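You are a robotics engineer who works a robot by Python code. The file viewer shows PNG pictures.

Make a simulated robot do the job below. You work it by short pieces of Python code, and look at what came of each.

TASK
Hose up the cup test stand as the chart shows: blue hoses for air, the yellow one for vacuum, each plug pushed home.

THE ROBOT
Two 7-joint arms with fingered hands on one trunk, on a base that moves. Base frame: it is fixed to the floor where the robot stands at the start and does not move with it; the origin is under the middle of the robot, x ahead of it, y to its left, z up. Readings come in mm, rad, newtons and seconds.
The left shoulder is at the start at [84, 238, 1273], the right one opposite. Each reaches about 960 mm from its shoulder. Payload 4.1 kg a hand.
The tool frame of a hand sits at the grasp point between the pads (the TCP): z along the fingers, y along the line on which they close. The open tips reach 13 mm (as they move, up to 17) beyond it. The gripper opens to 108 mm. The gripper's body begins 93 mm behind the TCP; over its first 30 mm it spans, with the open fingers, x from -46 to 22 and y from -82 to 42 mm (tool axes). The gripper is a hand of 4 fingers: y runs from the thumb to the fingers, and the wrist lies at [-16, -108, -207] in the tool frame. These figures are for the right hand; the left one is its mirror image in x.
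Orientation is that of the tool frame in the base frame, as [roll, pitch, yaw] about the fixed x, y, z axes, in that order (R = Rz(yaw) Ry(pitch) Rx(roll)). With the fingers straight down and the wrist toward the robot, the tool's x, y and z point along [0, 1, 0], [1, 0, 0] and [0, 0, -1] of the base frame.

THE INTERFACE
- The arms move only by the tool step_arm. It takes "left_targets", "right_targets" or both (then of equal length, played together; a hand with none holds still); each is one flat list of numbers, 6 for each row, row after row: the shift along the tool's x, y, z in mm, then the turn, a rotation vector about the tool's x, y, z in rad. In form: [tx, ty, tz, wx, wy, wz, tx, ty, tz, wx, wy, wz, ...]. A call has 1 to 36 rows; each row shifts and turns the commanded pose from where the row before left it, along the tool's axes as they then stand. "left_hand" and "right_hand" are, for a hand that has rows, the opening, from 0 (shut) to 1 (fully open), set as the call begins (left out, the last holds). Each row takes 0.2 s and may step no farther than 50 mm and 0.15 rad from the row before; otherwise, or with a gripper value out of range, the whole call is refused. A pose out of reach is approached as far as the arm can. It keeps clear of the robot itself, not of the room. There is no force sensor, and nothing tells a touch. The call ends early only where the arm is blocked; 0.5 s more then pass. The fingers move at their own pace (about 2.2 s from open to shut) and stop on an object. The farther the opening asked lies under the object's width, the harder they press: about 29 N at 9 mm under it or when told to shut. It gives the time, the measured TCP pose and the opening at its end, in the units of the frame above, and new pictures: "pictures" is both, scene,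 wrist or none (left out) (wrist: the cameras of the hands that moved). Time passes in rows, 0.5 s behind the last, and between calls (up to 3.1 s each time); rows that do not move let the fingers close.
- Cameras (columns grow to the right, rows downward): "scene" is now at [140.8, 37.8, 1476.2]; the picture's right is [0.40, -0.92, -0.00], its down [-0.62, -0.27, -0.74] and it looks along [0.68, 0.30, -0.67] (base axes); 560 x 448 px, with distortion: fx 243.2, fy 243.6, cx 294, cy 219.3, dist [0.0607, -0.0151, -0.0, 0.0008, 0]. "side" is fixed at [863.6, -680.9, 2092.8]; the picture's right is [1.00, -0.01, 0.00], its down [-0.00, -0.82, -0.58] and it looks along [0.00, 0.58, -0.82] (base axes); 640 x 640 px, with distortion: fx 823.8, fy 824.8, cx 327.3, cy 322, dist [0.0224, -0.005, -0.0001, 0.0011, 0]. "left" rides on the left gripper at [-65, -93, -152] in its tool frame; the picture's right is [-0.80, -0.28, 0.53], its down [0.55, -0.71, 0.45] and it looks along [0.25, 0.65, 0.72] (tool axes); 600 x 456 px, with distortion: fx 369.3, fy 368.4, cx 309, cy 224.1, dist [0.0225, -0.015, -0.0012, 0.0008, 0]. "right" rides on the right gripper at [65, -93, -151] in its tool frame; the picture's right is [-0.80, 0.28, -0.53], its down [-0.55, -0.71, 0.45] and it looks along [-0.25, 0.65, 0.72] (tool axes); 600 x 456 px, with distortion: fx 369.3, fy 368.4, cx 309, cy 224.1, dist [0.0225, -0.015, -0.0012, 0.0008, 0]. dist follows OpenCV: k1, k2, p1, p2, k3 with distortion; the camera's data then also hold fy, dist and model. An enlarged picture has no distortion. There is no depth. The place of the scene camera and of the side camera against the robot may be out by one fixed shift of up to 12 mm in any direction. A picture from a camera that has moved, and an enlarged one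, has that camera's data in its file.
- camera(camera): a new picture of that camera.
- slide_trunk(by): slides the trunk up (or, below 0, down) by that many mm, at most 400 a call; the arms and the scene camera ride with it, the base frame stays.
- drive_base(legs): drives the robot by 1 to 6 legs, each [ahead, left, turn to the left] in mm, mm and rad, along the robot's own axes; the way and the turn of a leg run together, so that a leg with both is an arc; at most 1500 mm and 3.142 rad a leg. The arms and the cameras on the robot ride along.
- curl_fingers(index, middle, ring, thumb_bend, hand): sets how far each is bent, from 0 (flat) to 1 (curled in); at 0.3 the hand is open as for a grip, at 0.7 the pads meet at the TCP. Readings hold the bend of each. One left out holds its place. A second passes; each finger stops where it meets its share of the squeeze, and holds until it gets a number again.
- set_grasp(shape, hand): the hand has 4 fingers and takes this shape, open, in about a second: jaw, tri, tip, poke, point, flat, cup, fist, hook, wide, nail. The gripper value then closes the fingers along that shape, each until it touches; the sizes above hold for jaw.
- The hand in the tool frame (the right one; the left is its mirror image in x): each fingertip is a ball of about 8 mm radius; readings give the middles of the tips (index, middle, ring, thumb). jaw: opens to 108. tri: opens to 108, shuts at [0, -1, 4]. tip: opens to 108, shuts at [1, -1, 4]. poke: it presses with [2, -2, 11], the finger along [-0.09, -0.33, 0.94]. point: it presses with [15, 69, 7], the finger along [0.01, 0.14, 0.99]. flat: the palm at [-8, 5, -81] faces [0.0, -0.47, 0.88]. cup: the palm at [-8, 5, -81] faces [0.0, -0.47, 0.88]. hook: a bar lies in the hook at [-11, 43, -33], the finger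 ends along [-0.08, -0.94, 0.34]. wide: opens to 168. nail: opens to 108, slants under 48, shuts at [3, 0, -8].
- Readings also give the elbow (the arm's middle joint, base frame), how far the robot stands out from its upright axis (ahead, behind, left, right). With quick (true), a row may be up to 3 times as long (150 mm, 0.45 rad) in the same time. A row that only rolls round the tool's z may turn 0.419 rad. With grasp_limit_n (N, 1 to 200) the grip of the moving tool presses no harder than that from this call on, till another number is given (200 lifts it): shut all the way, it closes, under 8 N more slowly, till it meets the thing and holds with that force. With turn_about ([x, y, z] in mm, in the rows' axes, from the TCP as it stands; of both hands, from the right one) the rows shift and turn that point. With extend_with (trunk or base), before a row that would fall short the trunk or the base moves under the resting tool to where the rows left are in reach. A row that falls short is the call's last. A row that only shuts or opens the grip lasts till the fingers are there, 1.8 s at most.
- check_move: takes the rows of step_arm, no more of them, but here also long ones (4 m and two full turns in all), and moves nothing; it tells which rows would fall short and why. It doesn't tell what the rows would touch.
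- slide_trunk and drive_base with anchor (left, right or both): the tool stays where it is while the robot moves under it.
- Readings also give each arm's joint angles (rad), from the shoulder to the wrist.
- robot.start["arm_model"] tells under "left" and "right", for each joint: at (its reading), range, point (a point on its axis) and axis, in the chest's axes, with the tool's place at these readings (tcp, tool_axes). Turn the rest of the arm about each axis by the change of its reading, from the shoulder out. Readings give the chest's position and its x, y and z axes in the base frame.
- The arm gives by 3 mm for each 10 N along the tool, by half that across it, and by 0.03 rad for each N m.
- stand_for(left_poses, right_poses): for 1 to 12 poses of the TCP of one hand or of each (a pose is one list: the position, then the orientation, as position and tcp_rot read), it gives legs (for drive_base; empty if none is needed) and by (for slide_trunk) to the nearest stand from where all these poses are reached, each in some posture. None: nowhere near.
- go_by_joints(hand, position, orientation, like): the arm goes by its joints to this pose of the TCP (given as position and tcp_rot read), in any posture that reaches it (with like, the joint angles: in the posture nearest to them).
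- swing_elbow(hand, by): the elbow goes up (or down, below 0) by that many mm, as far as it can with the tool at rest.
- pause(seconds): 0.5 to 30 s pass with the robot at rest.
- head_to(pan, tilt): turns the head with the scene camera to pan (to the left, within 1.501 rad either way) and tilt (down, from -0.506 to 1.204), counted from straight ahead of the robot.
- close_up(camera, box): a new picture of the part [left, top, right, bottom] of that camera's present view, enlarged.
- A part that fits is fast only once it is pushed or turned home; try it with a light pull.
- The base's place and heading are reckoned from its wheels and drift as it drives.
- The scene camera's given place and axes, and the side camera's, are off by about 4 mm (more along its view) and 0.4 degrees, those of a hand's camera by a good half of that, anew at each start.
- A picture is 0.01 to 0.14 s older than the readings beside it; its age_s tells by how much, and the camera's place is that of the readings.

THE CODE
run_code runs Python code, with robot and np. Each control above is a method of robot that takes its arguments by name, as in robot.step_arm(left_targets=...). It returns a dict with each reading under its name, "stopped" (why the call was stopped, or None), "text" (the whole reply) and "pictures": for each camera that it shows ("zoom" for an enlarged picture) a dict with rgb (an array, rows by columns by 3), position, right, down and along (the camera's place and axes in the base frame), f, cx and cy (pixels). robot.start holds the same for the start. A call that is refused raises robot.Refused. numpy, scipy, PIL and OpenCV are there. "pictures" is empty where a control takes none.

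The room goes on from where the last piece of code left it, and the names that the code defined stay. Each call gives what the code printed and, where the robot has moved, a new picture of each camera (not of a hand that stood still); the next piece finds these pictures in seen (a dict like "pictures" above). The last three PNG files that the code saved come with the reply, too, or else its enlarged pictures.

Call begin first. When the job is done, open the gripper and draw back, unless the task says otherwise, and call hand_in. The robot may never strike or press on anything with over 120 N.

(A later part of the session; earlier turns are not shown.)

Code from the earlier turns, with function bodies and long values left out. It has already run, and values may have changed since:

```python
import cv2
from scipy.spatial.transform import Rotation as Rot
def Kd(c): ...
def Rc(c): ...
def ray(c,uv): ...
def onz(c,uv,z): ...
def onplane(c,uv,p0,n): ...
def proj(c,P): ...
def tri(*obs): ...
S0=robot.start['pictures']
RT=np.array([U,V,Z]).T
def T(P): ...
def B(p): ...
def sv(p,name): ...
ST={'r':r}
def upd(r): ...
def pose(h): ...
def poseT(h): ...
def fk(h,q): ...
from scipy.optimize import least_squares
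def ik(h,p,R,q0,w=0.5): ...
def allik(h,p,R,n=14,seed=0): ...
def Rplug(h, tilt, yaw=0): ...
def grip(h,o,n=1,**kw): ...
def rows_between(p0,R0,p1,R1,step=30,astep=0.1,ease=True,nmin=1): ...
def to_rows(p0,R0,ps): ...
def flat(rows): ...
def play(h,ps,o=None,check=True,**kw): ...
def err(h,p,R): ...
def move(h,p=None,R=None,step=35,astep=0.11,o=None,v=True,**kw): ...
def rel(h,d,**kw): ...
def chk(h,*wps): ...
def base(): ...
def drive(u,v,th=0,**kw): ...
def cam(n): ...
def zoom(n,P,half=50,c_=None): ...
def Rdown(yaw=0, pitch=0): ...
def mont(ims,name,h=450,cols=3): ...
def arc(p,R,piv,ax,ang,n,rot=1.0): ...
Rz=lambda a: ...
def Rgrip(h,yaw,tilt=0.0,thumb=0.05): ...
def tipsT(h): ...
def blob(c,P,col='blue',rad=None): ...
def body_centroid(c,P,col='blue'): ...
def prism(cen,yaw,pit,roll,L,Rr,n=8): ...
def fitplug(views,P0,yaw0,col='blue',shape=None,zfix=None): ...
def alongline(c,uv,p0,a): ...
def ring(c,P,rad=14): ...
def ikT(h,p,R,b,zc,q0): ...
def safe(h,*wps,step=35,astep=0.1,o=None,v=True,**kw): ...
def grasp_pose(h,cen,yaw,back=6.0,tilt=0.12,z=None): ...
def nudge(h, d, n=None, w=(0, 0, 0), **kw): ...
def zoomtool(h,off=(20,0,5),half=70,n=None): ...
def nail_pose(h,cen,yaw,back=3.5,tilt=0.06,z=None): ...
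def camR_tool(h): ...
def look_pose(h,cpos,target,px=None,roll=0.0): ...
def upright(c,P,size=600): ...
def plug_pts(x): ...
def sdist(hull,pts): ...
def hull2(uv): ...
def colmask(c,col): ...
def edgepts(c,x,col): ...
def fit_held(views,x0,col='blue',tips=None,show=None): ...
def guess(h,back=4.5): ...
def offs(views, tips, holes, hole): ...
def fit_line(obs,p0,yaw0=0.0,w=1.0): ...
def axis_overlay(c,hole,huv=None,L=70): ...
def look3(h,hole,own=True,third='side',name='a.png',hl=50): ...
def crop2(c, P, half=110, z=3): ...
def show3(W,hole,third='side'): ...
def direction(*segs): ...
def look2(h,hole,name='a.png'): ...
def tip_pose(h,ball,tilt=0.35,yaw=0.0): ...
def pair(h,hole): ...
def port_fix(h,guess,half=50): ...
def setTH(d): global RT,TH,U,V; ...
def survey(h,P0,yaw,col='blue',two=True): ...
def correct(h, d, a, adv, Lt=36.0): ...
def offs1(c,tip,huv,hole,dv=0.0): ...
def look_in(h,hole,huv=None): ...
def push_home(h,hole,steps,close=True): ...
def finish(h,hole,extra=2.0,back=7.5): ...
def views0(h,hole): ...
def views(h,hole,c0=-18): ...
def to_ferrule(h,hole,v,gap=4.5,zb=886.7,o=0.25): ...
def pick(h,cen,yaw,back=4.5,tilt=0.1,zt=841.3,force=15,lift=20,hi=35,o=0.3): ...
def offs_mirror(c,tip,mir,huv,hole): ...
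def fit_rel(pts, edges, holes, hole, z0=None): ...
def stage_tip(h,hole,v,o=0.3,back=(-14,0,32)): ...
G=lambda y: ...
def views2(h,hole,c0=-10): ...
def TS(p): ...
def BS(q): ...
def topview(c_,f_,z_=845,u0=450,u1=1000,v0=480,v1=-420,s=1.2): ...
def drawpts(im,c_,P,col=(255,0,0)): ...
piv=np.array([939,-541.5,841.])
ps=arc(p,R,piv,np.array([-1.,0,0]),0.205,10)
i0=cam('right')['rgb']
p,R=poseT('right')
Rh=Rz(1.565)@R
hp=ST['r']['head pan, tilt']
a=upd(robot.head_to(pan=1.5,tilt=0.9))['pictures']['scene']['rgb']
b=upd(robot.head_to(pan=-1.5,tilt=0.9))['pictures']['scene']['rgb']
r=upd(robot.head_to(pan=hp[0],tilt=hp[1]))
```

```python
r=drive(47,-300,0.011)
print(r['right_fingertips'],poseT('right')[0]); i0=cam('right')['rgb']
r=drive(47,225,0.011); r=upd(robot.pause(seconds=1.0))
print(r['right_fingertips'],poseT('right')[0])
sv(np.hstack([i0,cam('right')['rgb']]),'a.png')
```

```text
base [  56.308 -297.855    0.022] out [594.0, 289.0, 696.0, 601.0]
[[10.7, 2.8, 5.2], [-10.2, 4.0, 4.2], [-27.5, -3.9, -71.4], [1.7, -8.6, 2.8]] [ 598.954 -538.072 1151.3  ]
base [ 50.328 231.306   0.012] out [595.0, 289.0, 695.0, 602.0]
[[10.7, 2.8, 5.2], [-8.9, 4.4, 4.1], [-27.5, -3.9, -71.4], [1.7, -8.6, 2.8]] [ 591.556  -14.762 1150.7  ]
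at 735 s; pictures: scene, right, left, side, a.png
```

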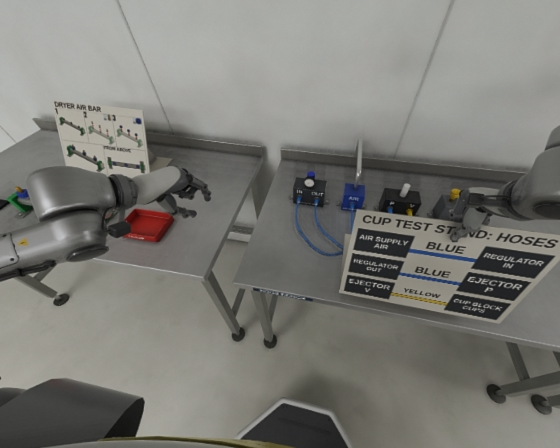

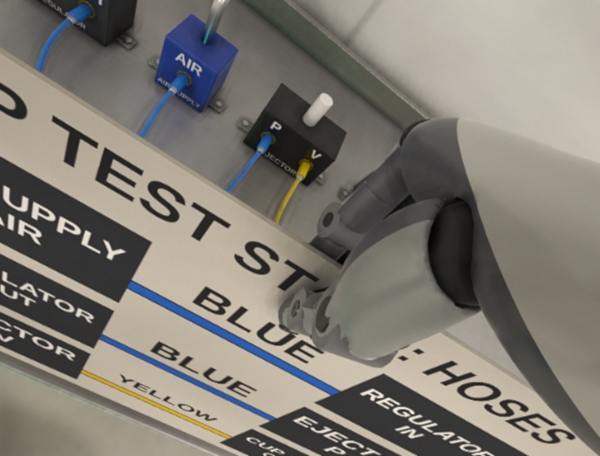

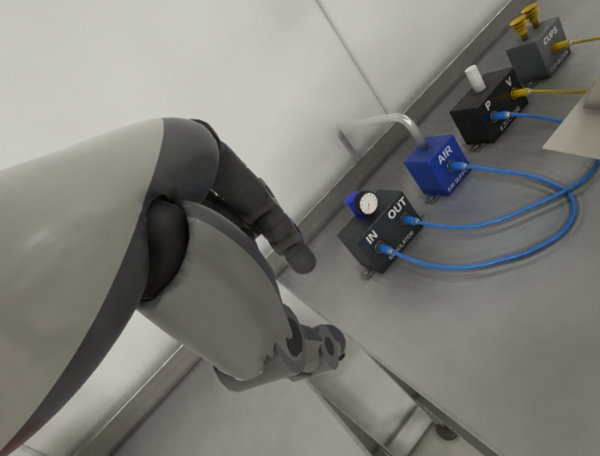

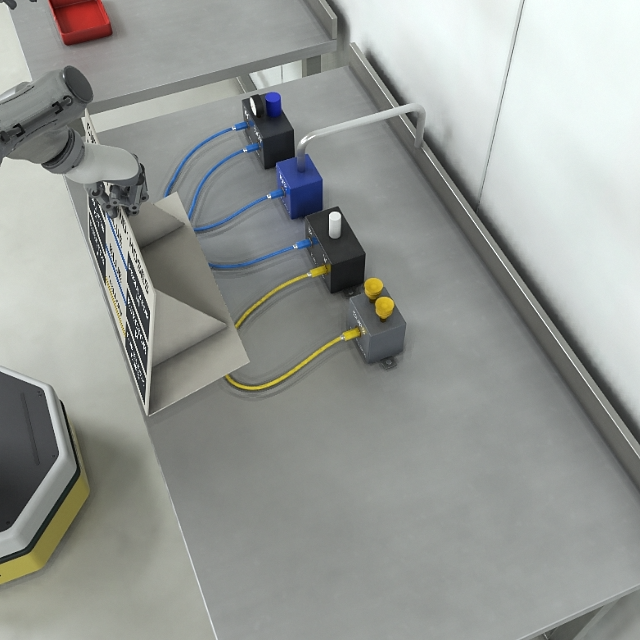

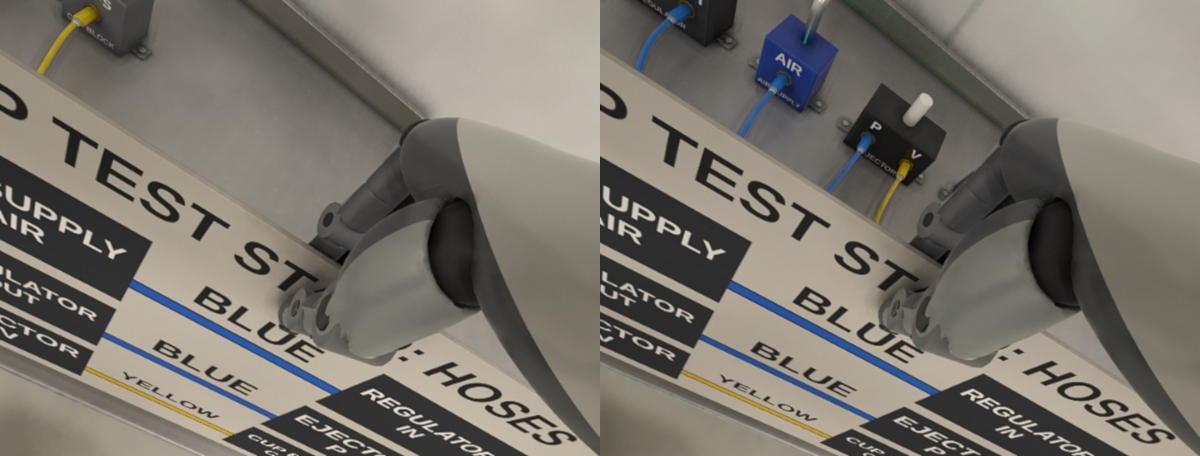

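```python
sd=cam('side')
zc=robot.close_up(camera='side',box=[40,170,300,430])['pictures']['zoom']
sv(zc['rgb'],'a.png')
S=S0['side']['rgb']
def cr_(im,c,h=20,z=8):
    x,y=c; o=cv2.resize(im[y-h:y+h,x-h:x+h],None,fx=z,fy=z,interpolation=cv2.INTER_CUBIC)
    o=o.copy(); cv2.circle(o,(h*z+z//2,h*z+z//2),2,(255,0,0),-1); return o
sv(np.hstack([cr_(S,c) for c in [(336,345),(236,378),(313,258),(225,94),(168,216)]]),'b.png')
sv(np.hstack([cr_(sd['rgb'],c) for c in [(249,362),(148,416),(155,289),(86,110),(178,192)]]),'c.png')
```

```text
at 735 s; pictures: a.png, b.png, c.png
```

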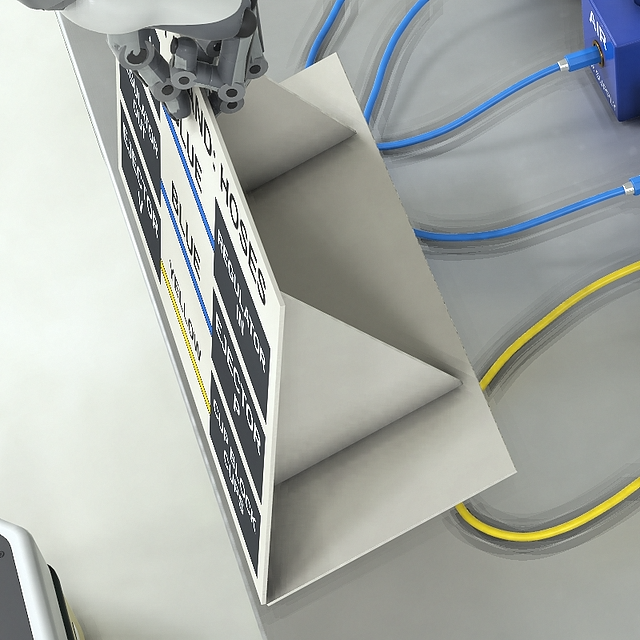

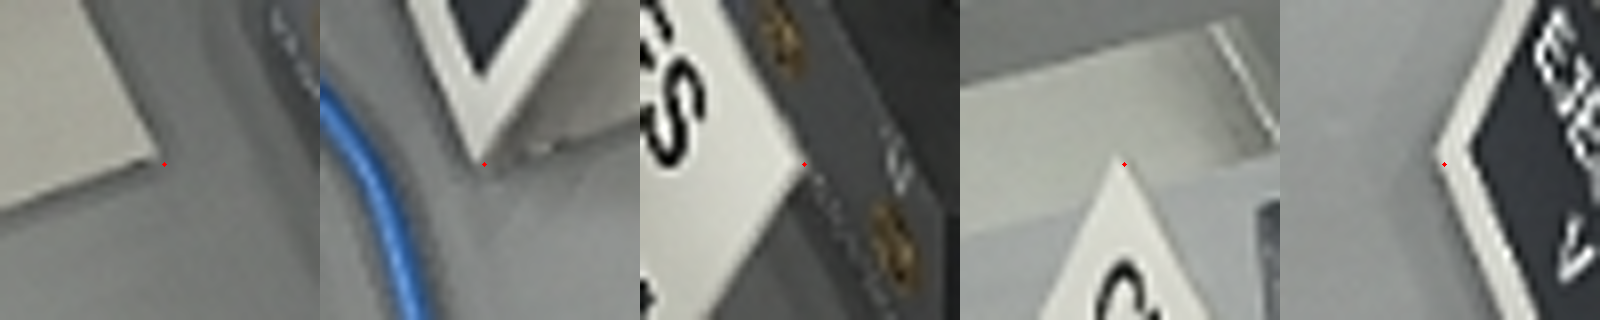

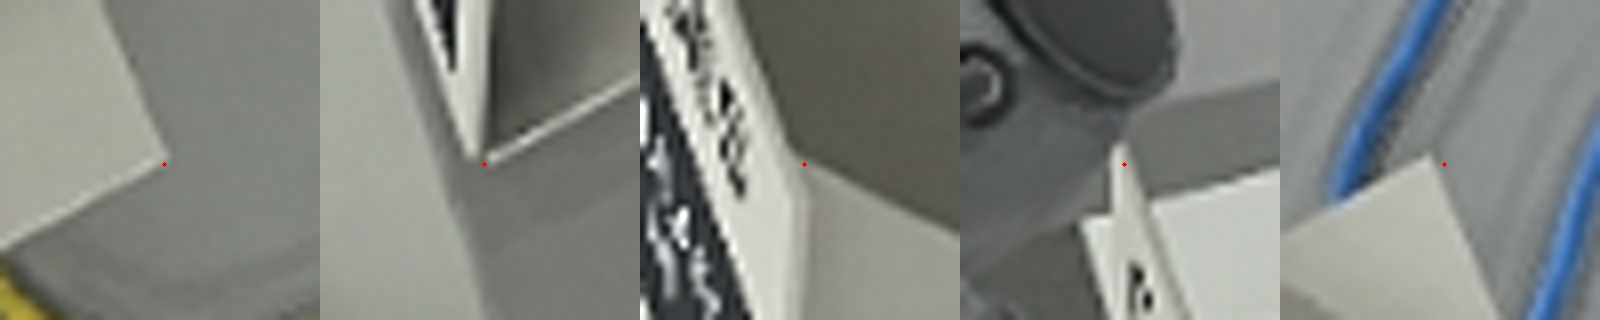

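```python
S=S0['side']
for n,px,z_ in [('rearR',(335.5,344.3),843),('frontR',(235.3,378.3),842),('topR',(313,257.5),1105),('topL',(224.2,92.7),1105),('frontL',(166.8,215),843)]:
    print(n,TS(onz(S,px,z_)).round(1))
CM={'rearR':(191,-211,2),'rearL':(191,211,2),'frontR':(0,-210,1),'frontL':(0,210,2),'topR':(153,-210,264),'topL':(151,210,264)}
def fitchart(c_,obs,x0,flat_=False):
    def res(x):
        R=Rot.from_rotvec(x[3:]).as_matrix(); P=np.array([BS(x[:3]+R@np.array(CM[k],float)) for k in obs])
        e=(proj(c_,P)-np.array(list(obs.values()))).ravel()
        return np.r_[e,(x[2]-841)*5,x[3]*3000,x[4]*3000] if flat_ else e
    s=least_squares(res,x0); print('front centre',s.x[:3].round(1),'rotvec',s.x[3:].round(3),'res',s.fun.round(1)); return s.x
X0=fitchart(S,{'rearR':(335.5,344.3),'frontR':(235.3,378.3),'topR':(313,257.5),'topL':(224.2,92.7),'frontL':(166.8,215)},[690,20,841,0,0,0],True)
X1=fitchart(sd,{'rearR':(249.4,361),'frontR':(147,415),'topR':(155.5,293.5),'topL':(85.3,107),'rearL':(176.3,190.8)},[490,0,900,0,-0.25,0])
R1=Rot.from_rotvec(X1[3:]).as_matrix()
print('pinch',X1[:3]+R1@[135,0,235],'TCP odo',poseT('right')[0],'rear',X1[:3]+R1@[191,0,0])
cr=cam('right'); print(T(onz(cr,(305,164),888)),T(onz(cr,(183,80),888)),T(onz(cr,(84,11),888)))
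```

```text
rearR [ 882.2 -190.9  843. ]
frontR [ 690.1 -187.9  842. ]
topR [ 842.9 -188.4 1105. ]
topL [ 841.  235. 1105.]
frontL [689.1 235.1 843. ]
front centre [690.   22.1 841. ] rotvec [ 0.    -0.     0.002] res [-1.  -0.8  0.1 -0.   0.  -0.4  0.3  0.9  0.7  0.9  0.1  0.1 -0. ]
front centre [529.3 -20.4 889.9] rotvec [-0.008 -0.307 -0.006] res [-0.6  0.1  0.4  0.5 -0.  -0.3  0.3  0.2 -0.2 -0.5]
pinch [ 586.895  -18.872 1154.746] TCP odo [ 591.556  -14.762 1150.7  ] rear [711.317 -21.224 947.685]
[923.815 -39.585 888.   ] [915.383 173.81  888.   ] [910.731 317.759 888.   ]
at 735 s; pictures: none, as the robot has not moved
```

```python
p,R=poseT('right'); print(p)
def pin(th,s=41.): return np.array([(135-s)*np.cos(th)-235*np.sin(th),0,(135-s)*np.sin(th)+235*np.cos(th)])
piv=np.array([p[0]-50.4,p[1]-10,841.])-pin(0.307)*[1,1,0]
print(piv,piv+pin(0.307),piv+pin(0))
chk('right',(piv+pin(0.307)+[0,0,40],R),(piv+pin(0.307),R),(piv+pin(0),Rot.from_rotvec([0,0.22,0]).as_matrix()@R))
r=safe('right',(piv+pin(0.307)+[0,0,40],R),(piv+pin(0.307)+[0,0,4],R),step=7)
r=upd(robot.pause(seconds=0.6))
zc=robot.close_up(camera='side',box=[30,190,290,450])['pictures']['zoom']; sv(zc['rgb'],'a.png')
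```

```text
[ 591.556  -14.762 1150.7  ]
[522.568 -24.762 841.   ] [ 541.156  -24.762 1093.419] [ 616.568  -24.762 1076.   ]
every row is in reach
right fingertips at the last pose, as now bent (base frame): [[566.0, 248.0, 1070.0], [576.0, 232.0, 1071.0], [597.0, 221.0, 1145.0], [560.0, 236.0, 1076.0]]
right at [ 541.2  -25.6 1096.6] err [-0.   0.8  0.8] [-0.002  0.    -0.   ] q [ 1.65  1.33 -1.91  2.24 -2.25  0.94 -1.59] elb [ 365. -299. 1512.] gap 0.2
at 740 s; pictures: scene, right, side, a.png
```

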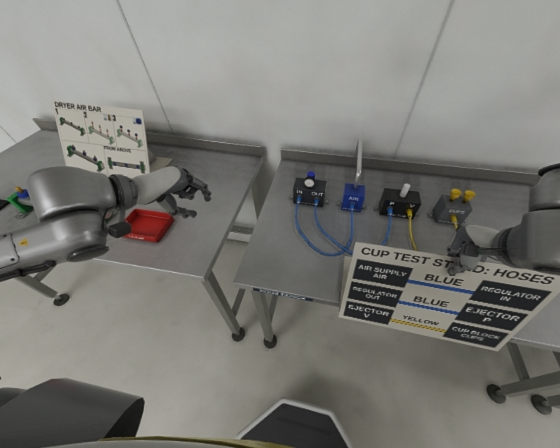

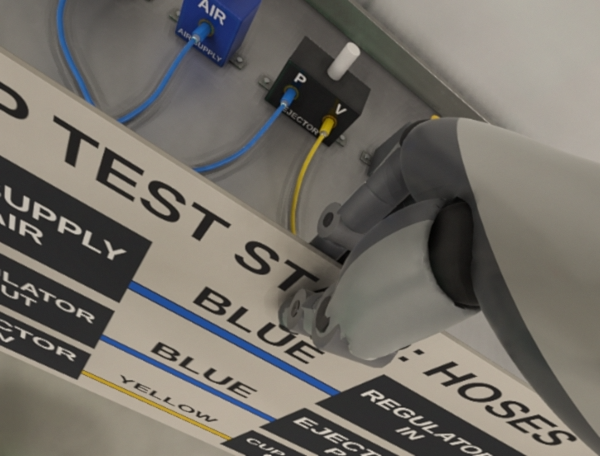

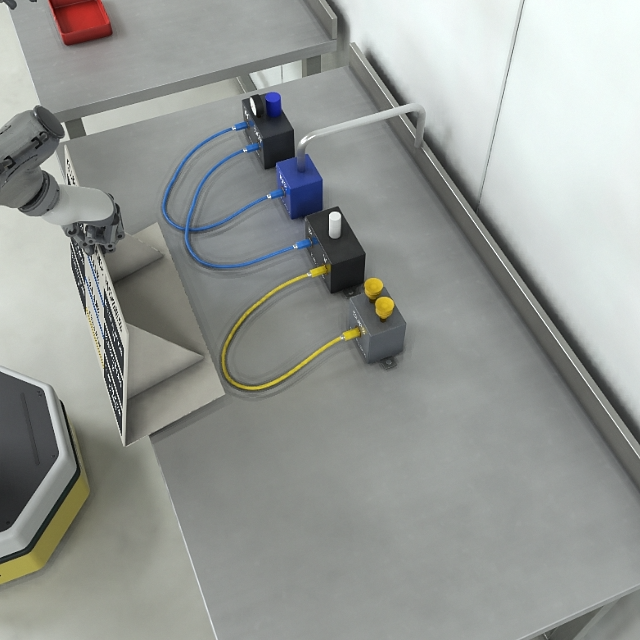

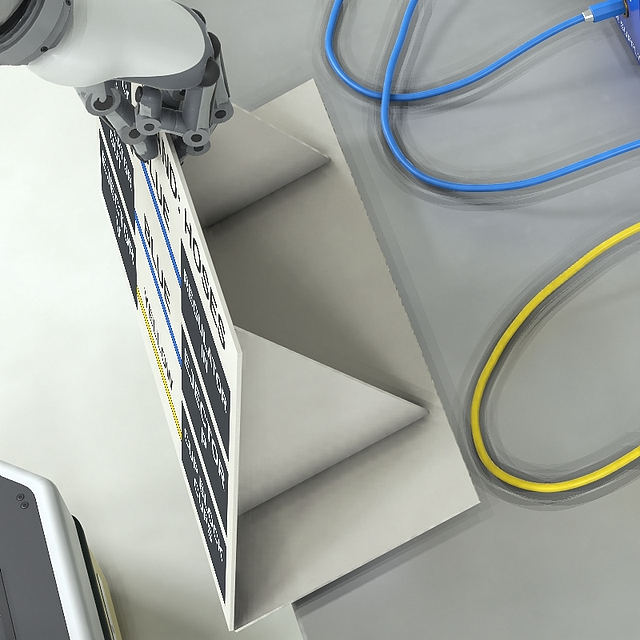

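```python
p,R=poseT('right')
ths=np.linspace(0.307,0.10,9)
ps=[(piv+pin(0.307)+[0,0,1.5],R),(piv+pin(0.307),R)]+[(piv+pin(t),Rot.from_rotvec([0,(0.307-t)*0.72,0]).as_matrix()@R) for t in ths[1:]]
r=play('right',ps); print(poseT('right')[0],ps[-1][0],r['right_fingertips'])
Rhang=R.copy()
zc=robot.close_up(camera='side',box=[30,190,290,450])['pictures']['zoom']; sv(zc['rgb'],'a.png')
```

```text
[ 594.072  -24.003 1084.7  ] [ 592.638  -24.762 1084.21 ] [[10.4, 3.1, 3.8], [-9.6, 4.2, 4.3], [-27.5, -3.9, -71.4], [1.7, -8.6, 2.8]]
at 742 s; pictures: scene, right, side, a.png
```

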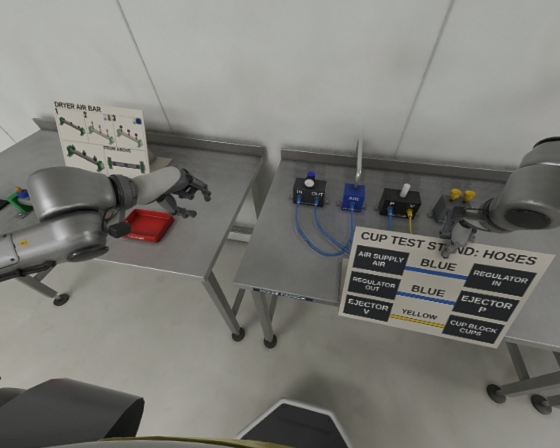

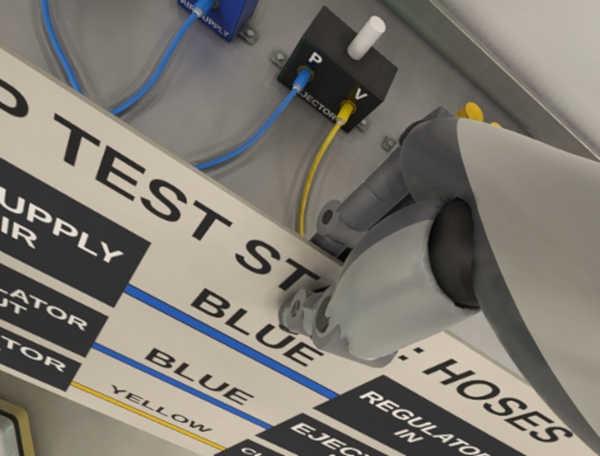

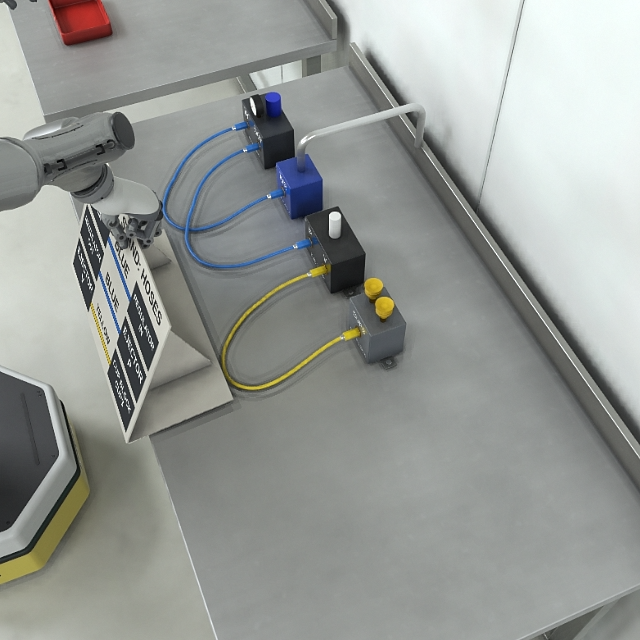

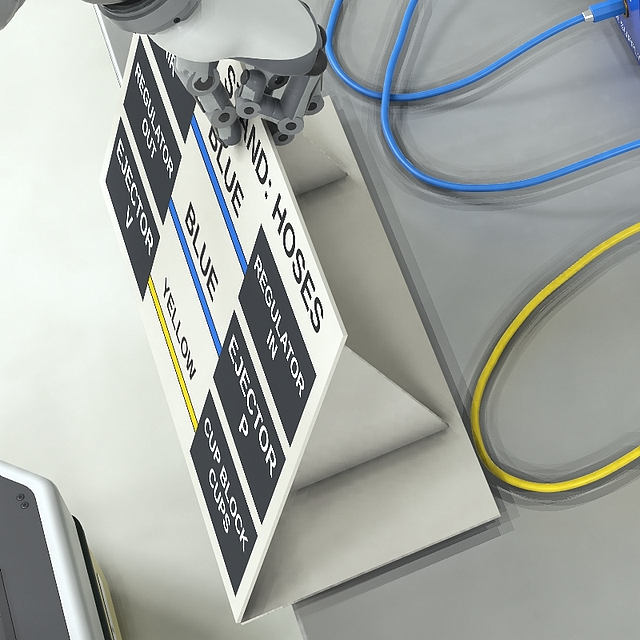

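```python
X1=fitchart(zc,{'rearR':(499,517),'frontR':(238,623),'topR':(346,338),'frontL':(98,172),'rearL':(329,96)},[480,-30,838,0,-0.1,0])
R1=Rot.from_rotvec(X1[3:]).as_matrix()
print('pinch',X1[:3]+R1@[135,0,235],'rear',X1[:3]+R1@[191,-150,0])
for px in [(471,420),(473,440),(477,390)]: print(TS(onz(zc,px,845)))
print(TS(onz(zc,(292,606),841)),TS(onz(zc,(105,45),841)))
```

```text
front centre [480.8 -27.9 844.5] rotvec [ 0.013 -0.111 -0.008] res [-1.9 -0.4 -2.4  0.6  2.1 -0.1  2.6  5.5 -0.5 -5.8]
pinch [ 588.849  -31.956 1093.017] rear [ 669.495 -179.583  863.75 ]
[ 679.743 -145.021  845.   ]
[ 675.589 -161.895  845.   ]
[ 692.184 -121.85   845.   ]
[ 518.24  -238.827  841.   ] [516.946 330.055 841.   ]
at 742 s; pictures: none, as the robot has not moved
```

```python
ths=np.linspace(0.10,0.0,7)
ps=[(piv+pin(t)+[0,0,-0.5*k/6],Rot.from_rotvec([0,(0.307-t)*0.72,0]).as_matrix()@Rhang) for k,t in enumerate(ths)][1:]
r=play('right',ps); print(poseT('right')[0],ps[-1][0],r['right_fingertips'])
zc=robot.close_up(camera='side',box=[30,190,290,450])['pictures']['zoom']; sv(zc['rgb'],'a.png')
zd=robot.close_up(camera='side',box=[140,335,250,445])['pictures']['zoom']; sv(zd['rgb'],'b.png')
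```

```text
[ 616.641  -24.863 1077.2  ] [ 616.568  -24.762 1075.5  ] [[8.8, 3.2, 4.5], [-9.6, 4.2, 4.3], [-27.5, -3.9, -71.4], [1.7, -8.6, 2.8]]
at 744 s; pictures: scene, right, side, a.png, b.png
```

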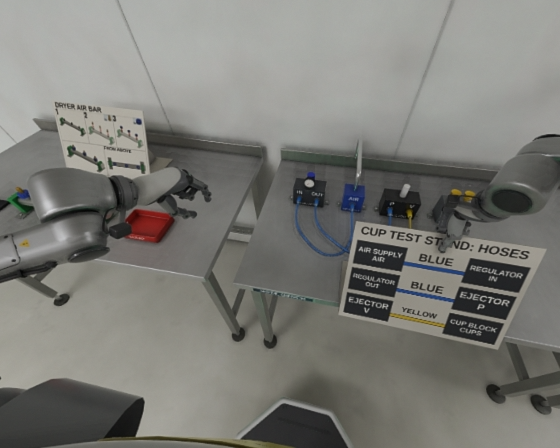

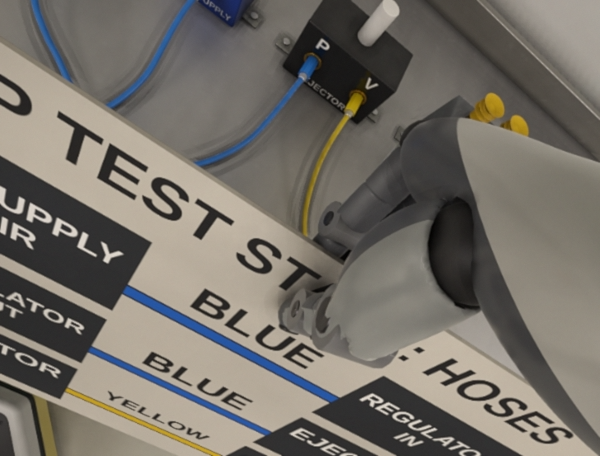

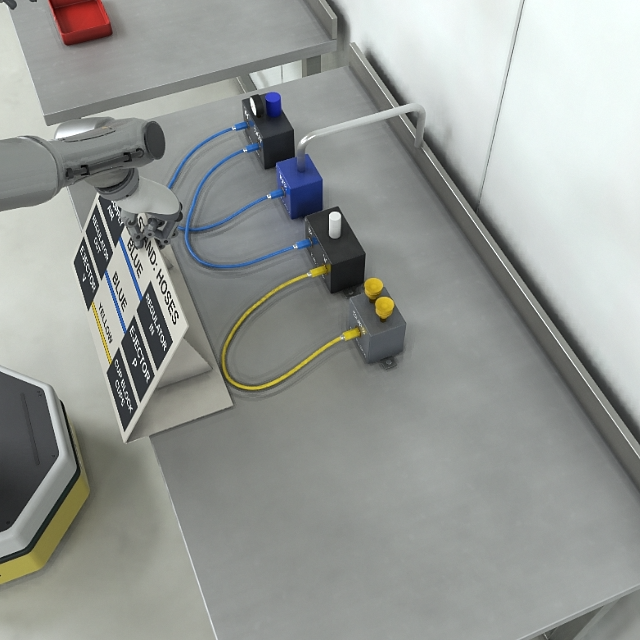

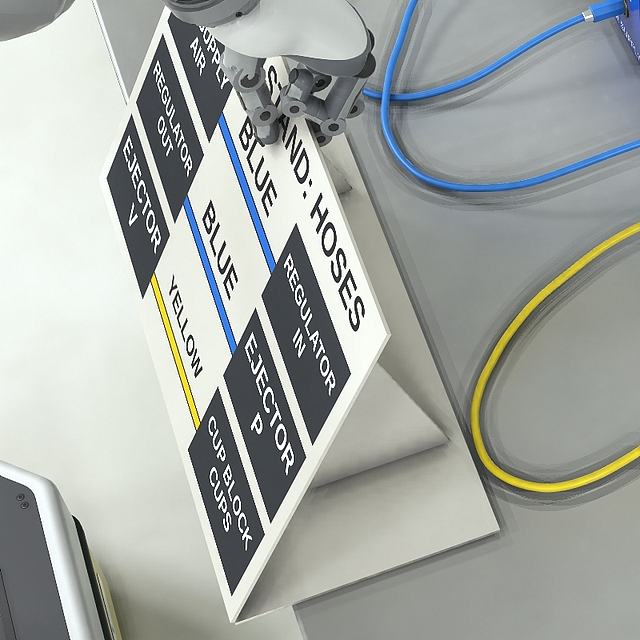

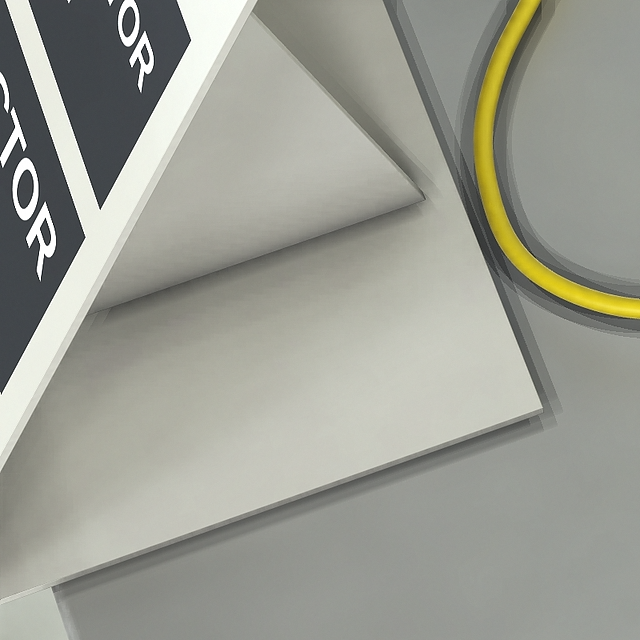

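```python
print(nudge('right',[2.5,0,-1.8],n=3))
zd0=robot.close_up(camera='side',box=[140,335,250,445])['pictures']['zoom']
r=grip('right',0.12); r=grip('right',0.5); r=upd(robot.pause(seconds=0.6))
zd=robot.close_up(camera='side',box=[140,335,250,445])['pictures']['zoom']; sv(np.hstack([zd0['rgb'],zd['rgb']]),'b.png')
p,R=poseT('right')
r=safe('right',(p-R[:,2]*75+[8,0,0],R),(p+[10,-30,130],R),step=20)
zc=robot.close_up(camera='side',box=[30,170,310,450])['pictures']['zoom']; sv(zc['rgb'],'a.png')
```

```text
[ 616.706  -25.667 1075.4  ]
right at [ 626.8  -54.7 1203.9] err [ 1.4 -0.6  0.4] [-0.004  0.     0.004] q [ 1.8   1.35 -1.88  1.78 -1.49  0.99 -2.36] elb [ 357. -290. 1544.] gap 54.3
at 752 s; pictures: scene, right, side, b.png, a.png
```

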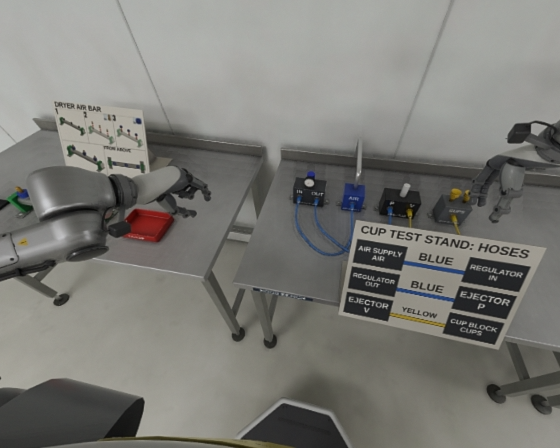

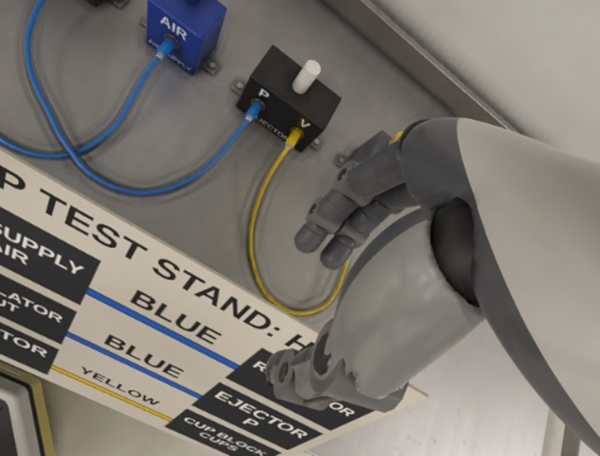

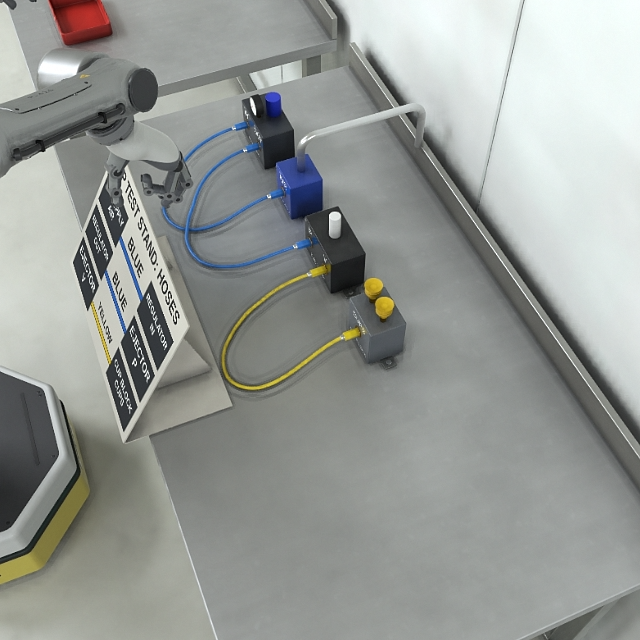

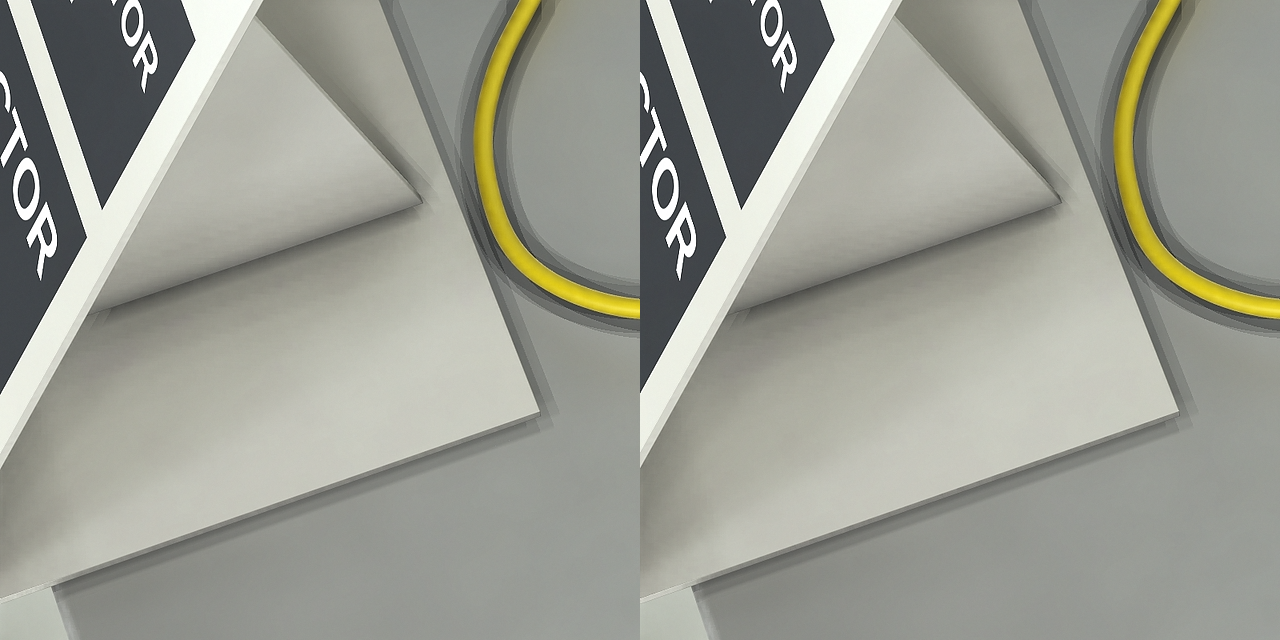

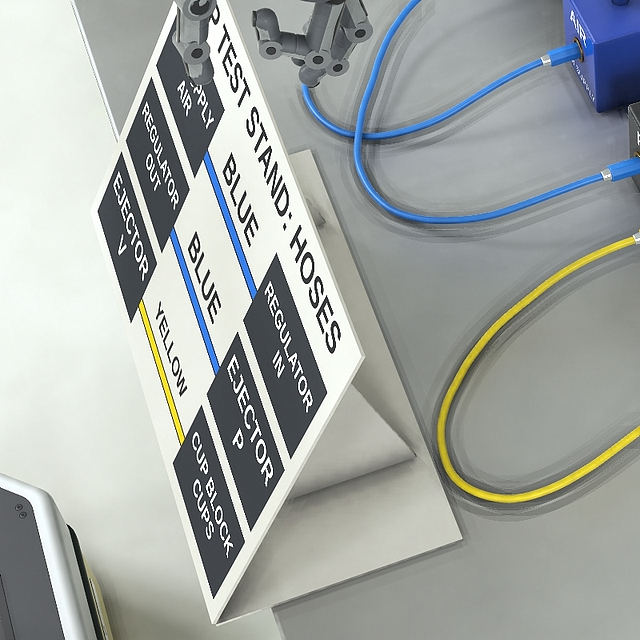

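```python
X1=fitchart(zc,{'rearR':(463,539),'frontR':(216,625),'topR':(365,357),'frontL':(90,208),'rearL':(309,148)},[480,-30,841,0,0,0],True)
r=safe('right',([600,-20,1230],Rdown(0,0.1)),step=25)
r=drive(-10,-15,0.0)
for h in ('left','right'):
    r=upd(robot.set_grasp(shape='jaw',hand=h)); r=grip(h,0.0,grasp_limit_n=12)
print(poseT('left')[0],poseT('right')[0])
RP=Rdown(0,0.7)
chk('right',([480,-230,1120],Rdown(0,0.5)),([430,-170,950],RP),([440,-170,870],RP),([670,-130,870],RP))
chk('left',([450,200,1100],Rdown(0,0.5)),([430,120,950],RP),([440,120,870],RP),([670,160,870],RP))
```

```text
front centre [478.4 -25.6 841.1] rotvec [ 0.    -0.    -0.011] res [-1.7 -0.5 -1.8 -1.1  0.7 -2.8  2.9  5.5  0.1  0.8  0.3  0.9 -0.1]
right at [ 600.7  -21.4 1230.3] err [-0.7  1.4 -0.3] [-0.003 -0.005  0.001] q [ 1.89  1.44 -1.84  2.2  -2.06  0.96 -1.77] elb [ 323. -303. 1561.] gap 54.3
base [-12.221 -13.82    0.006] out [618.0, 289.0, 694.0, 619.0]
[ 482.79   321.266 1161.5  ] [ 535.943 -267.004 1230.9  ]
right hand would fall short: row 1, 2, 3, 4 (row 1: joint 4 at its end (1 is at the shoulder); short by 34.0 mm and 0.105 rad; another posture of the arm reaches the last pose; with extend_with the robot looks for a place from which the rows are in reach)
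right fingertips at the last pose, as now bent (base frame): [[682.0, 184.0, 884.0], [673.0, 160.0, 869.0], [679.0, 143.0, 872.0], [650.0, 158.0, 852.0]]
left hand would fall short: row 1 (row 1: joint 3, 4 at its end (1 is at the shoulder); short by 30.0 mm and 0.105 rad; another posture of the arm reaches the last pose; with extend_with the robot looks for a place from which the rows are in reach)
left fingertips at the last pose, as now bent (base frame): [[550.0, 426.0, 872.0], [539.0, 442.0, 869.0], [531.0, 457.0, 872.0], [540.0, 429.0, 867.0]]
at 769 s; pictures: scene, right, left, side
```

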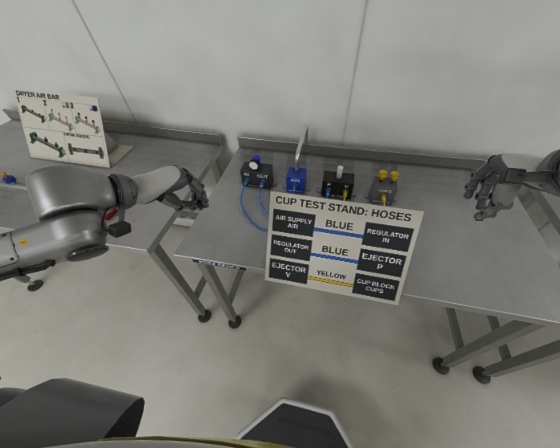

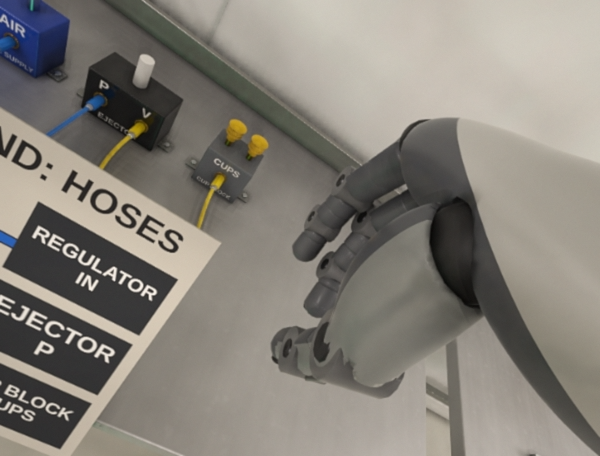

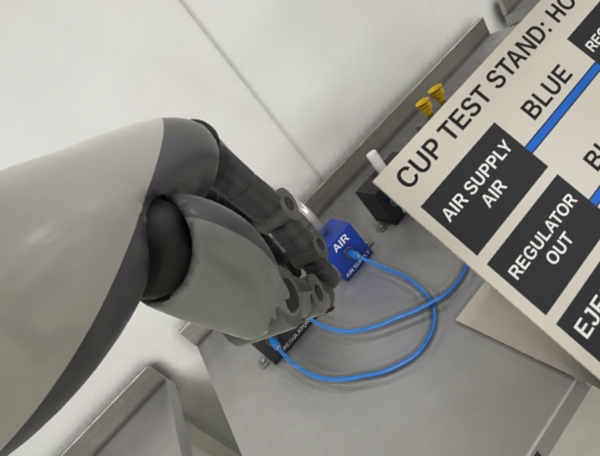

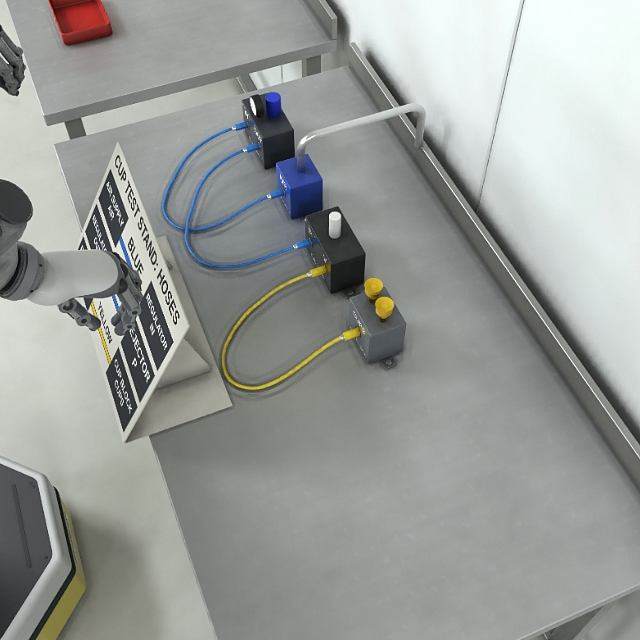

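```python
r=grip('right',0.0); print(r['right_finger_gap'],r['left_finger_gap'])
r=upd(robot.swing_elbow(hand='right',by=-250)); print(r['right_joint angles'],T(r['right_elbow']),poseT('right')[0], r['left_joint angles'],T(r['left_elbow']))
chk('right',([540,-330,1080],Rdown(0,0.3)),([480,-310,950],Rdown(0,0.55)),([430,-260,900],RP),([440,-170,870],RP),([670,-130,870],RP))
chk('left',([490,310,1050],Rdown(-0.2,0.4)),([460,280,950],Rdown(0,0.55)),([430,210,900],RP),([440,120,870],RP),([670,160,870],RP))
```

```text
0.0 0.0
[0.766, 1.169, -0.37, 2.189, -2.171, 1.581, -2.22] [ 271.535 -571.687 1321.7  ] [ 536.908 -268.009 1230.1  ] [-0.209, 1.386, -0.12, 2.438, 0.688, -0.541, 0.616] [  37.093  603.619 1316.3  ]
right hand would fall short: row 3, 4, 5 (row 3: joint 5, 7 at its end (1 is at the shoulder); short by 74.0 mm and 0.122 rad; another posture of the arm reaches the last pose; with extend_with the robot looks for a place from which the rows are in reach)
right fingertips at the last pose, as now bent (base frame): [[667.0, 178.0, 871.0], [671.0, 160.0, 868.0], [678.0, 143.0, 873.0], [661.0, 168.0, 866.0]]
every row is in reach
left fingertips at the last pose, as now bent (base frame): [[551.0, 427.0, 872.0], [540.0, 443.0, 870.0], [531.0, 458.0, 872.0], [540.0, 430.0, 868.0]]
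at 772 s; pictures: scene, right, side
```

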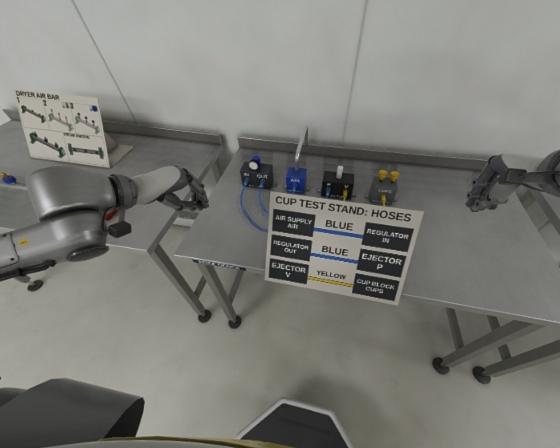

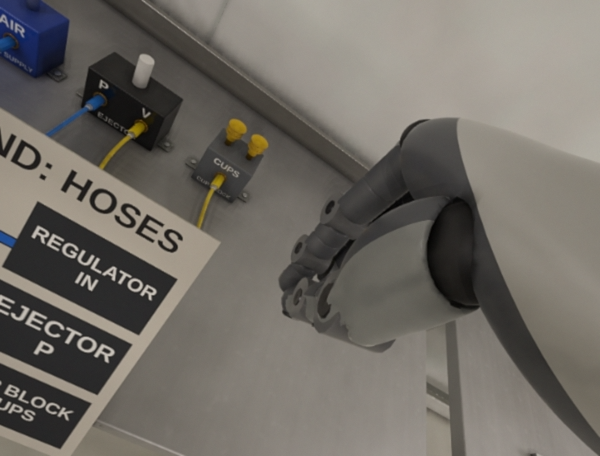

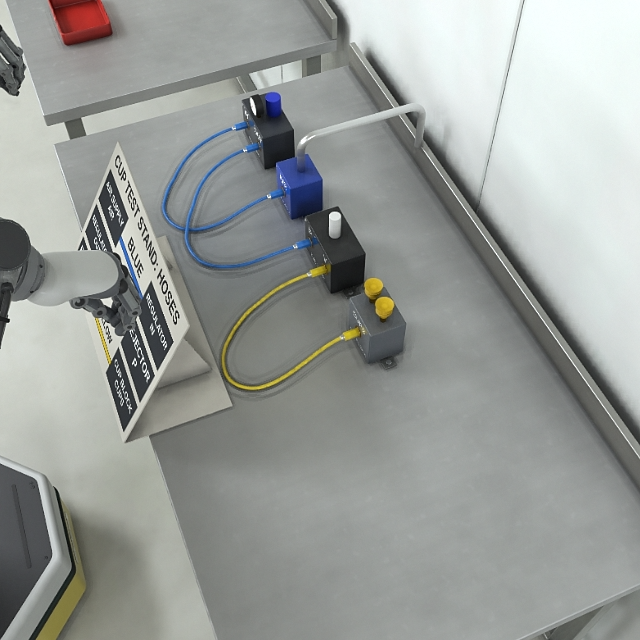

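```python
def chk2(h,*wps):
    p0,R0=poseT(h); rows=to_rows(p0,R0,[(np.array(p,float),R) for p,R in wps])
    return robot.check_move(**{h+'_targets':flat(rows)})['text'].split('\n')[0][:150]
for yw in (-0.5,-0.25,0,0.3,0.6):
    for pt in (0.45,0.7):
        Rq=Rdown(yw,pt)
        print(yw,pt,chk2('right',([540,-330,1080],Rdown(yw*0.5,0.3)),([480,-310,950],Rdown(yw,0.45)),([430,-260,900],Rq),([440,-170,870],Rq),([670,-130,870],Rq)))
```

```text
-0.5 0.45 every row is in reach
-0.5 0.7 every row is in reach
-0.25 0.45 right hand would fall short: row 2, 3, 4, 5 (row 2: joint 5 at its end (1 is at the shoulder); short by 115.0 mm and 0.157 rad; another posture of the
-0.25 0.7 right hand would fall short: row 2, 3, 4, 5 (row 2: joint 5 at its end (1 is at the shoulder); short by 115.0 mm and 0.157 rad; another posture of the
0 0.45 right hand would fall short: row 3, 4, 5 (row 3: joint 5, 7 at its end (1 is at the shoulder); short by 55.0 mm and 0.017 rad; another posture of the 
0 0.7 right hand would fall short: row 3, 4, 5 (row 3: joint 5, 7 at its end (1 is at the shoulder); short by 66.0 mm and 0.192 rad; another posture of the 
0.3 0.45 right hand would fall short: row 4, 5 (row 4: joint 5, 7 at its end (1 is at the shoulder); short by 14.0 mm and 0.017 rad; another posture of the arm
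0.3 0.7 right hand would fall short: row 4, 5 (row 4: joint 5, 7 at its end (1 is at the shoulder); short by 37.0 mm and 0.017 rad; another posture of the arm
0.6 0.45 every row is in reach
0.6 0.7 every row is in reach
at 772 s; pictures: scene, side
```

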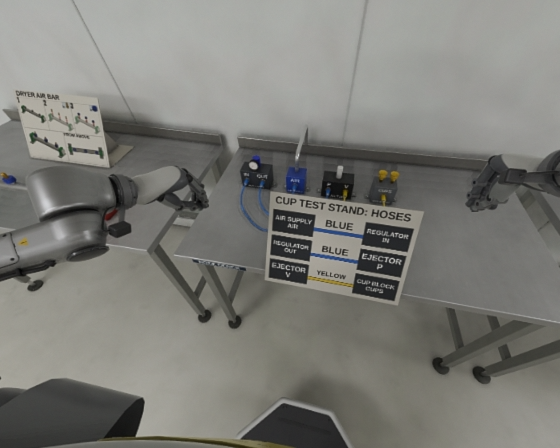

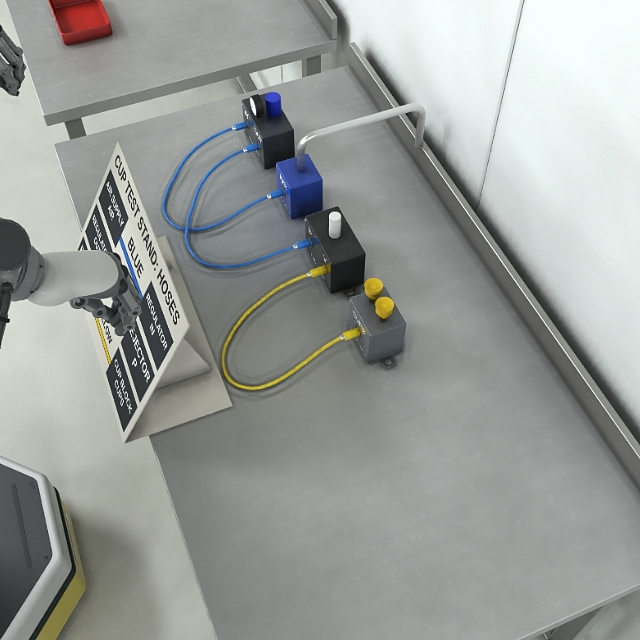

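```python
wp=[([540,-360,1080],Rdown(-0.25,0.3)),([480,-360,970],Rdown(-0.5,0.45)),([430,-340,940],Rdown(-0.5,0.75)),([420,-300,920],Rdown(0,0.75))]
t=chk2('right',*wp,([420,-170,880],RP),([440,-170,870],RP),([670,-130,870],RP)); print(t)
if t.startswith('every'):
    r=safe('right',*wp,step=25,astep=0.06)
    r=safe('left',([490,310,1050],Rdown(-0.2,0.4)),([450,290,960],Rdown(0,0.55)),([420,250,920],RP),step=25,astep=0.06)
```

```text
right hand would fall short: row 2, 3, 4, 5, 6, 7 (row 2: joint 5 at its end (1 is at the shoulder); short by 104.0 mm and 0.244 rad; another posture
at 772 s; pictures: scene, side
```

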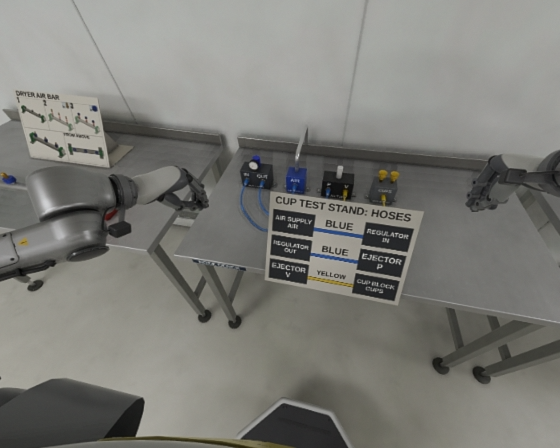

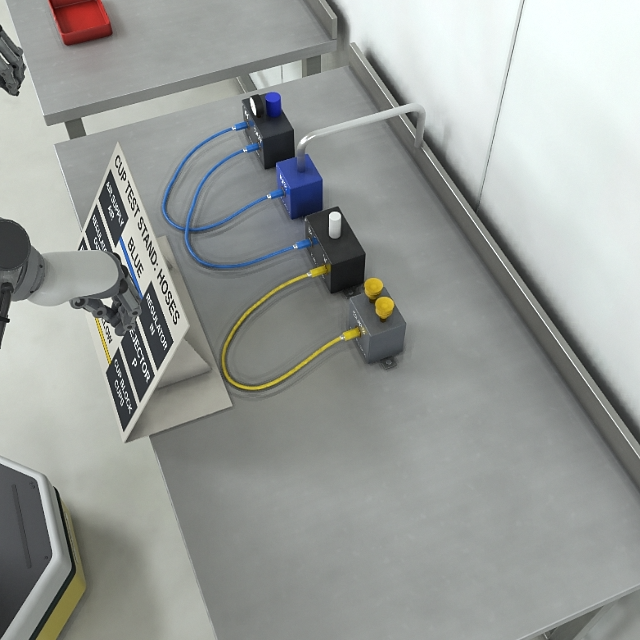

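```python
r=safe('right',([520,-600,1200],Rdown(-0.3,0.2)),step=30)
if r is not None:
    Rq=Rdown(-0.3,0.9); pq=np.array([520,-620,1130.])
    eul=Rot.from_matrix(RT@Rq).as_euler('xyz')
    try:
        r=upd(robot.go_by_joints(hand='right',position=[float(a) for a in B(pq)],orientation=[float(a) for a in eul],like=[0.0,0.8,-0.1,2.0,0.0,-0.3,0.0]))
        print(r['stopped'],poseT('right')[0],r['right_joint angles'],T(r['right_elbow']))
    except Exception as e: print(e)
print(chk2('right',([470,-400,980],RP),([420,-300,920],RP),([420,-170,880],RP),([440,-170,870],RP),([670,-130,870],RP)))
```

```text
right at [ 521.  -601.7 1197.6] err [-1.   1.7  2.4] [0.    0.001 0.001] q [-0.33  1.58  0.35  1.77 -1.96  0.84 -2.57] elb [  46. -637. 1396.] gap 0.0
None [ 520.215 -619.115 1130.3  ] [-0.337, 0.756, 0.209, 1.859, -0.572, -0.262, 1.367] [ -34.378 -516.54  1126.2  ]
every row is in reach
at 781 s; pictures: scene, right, side
```

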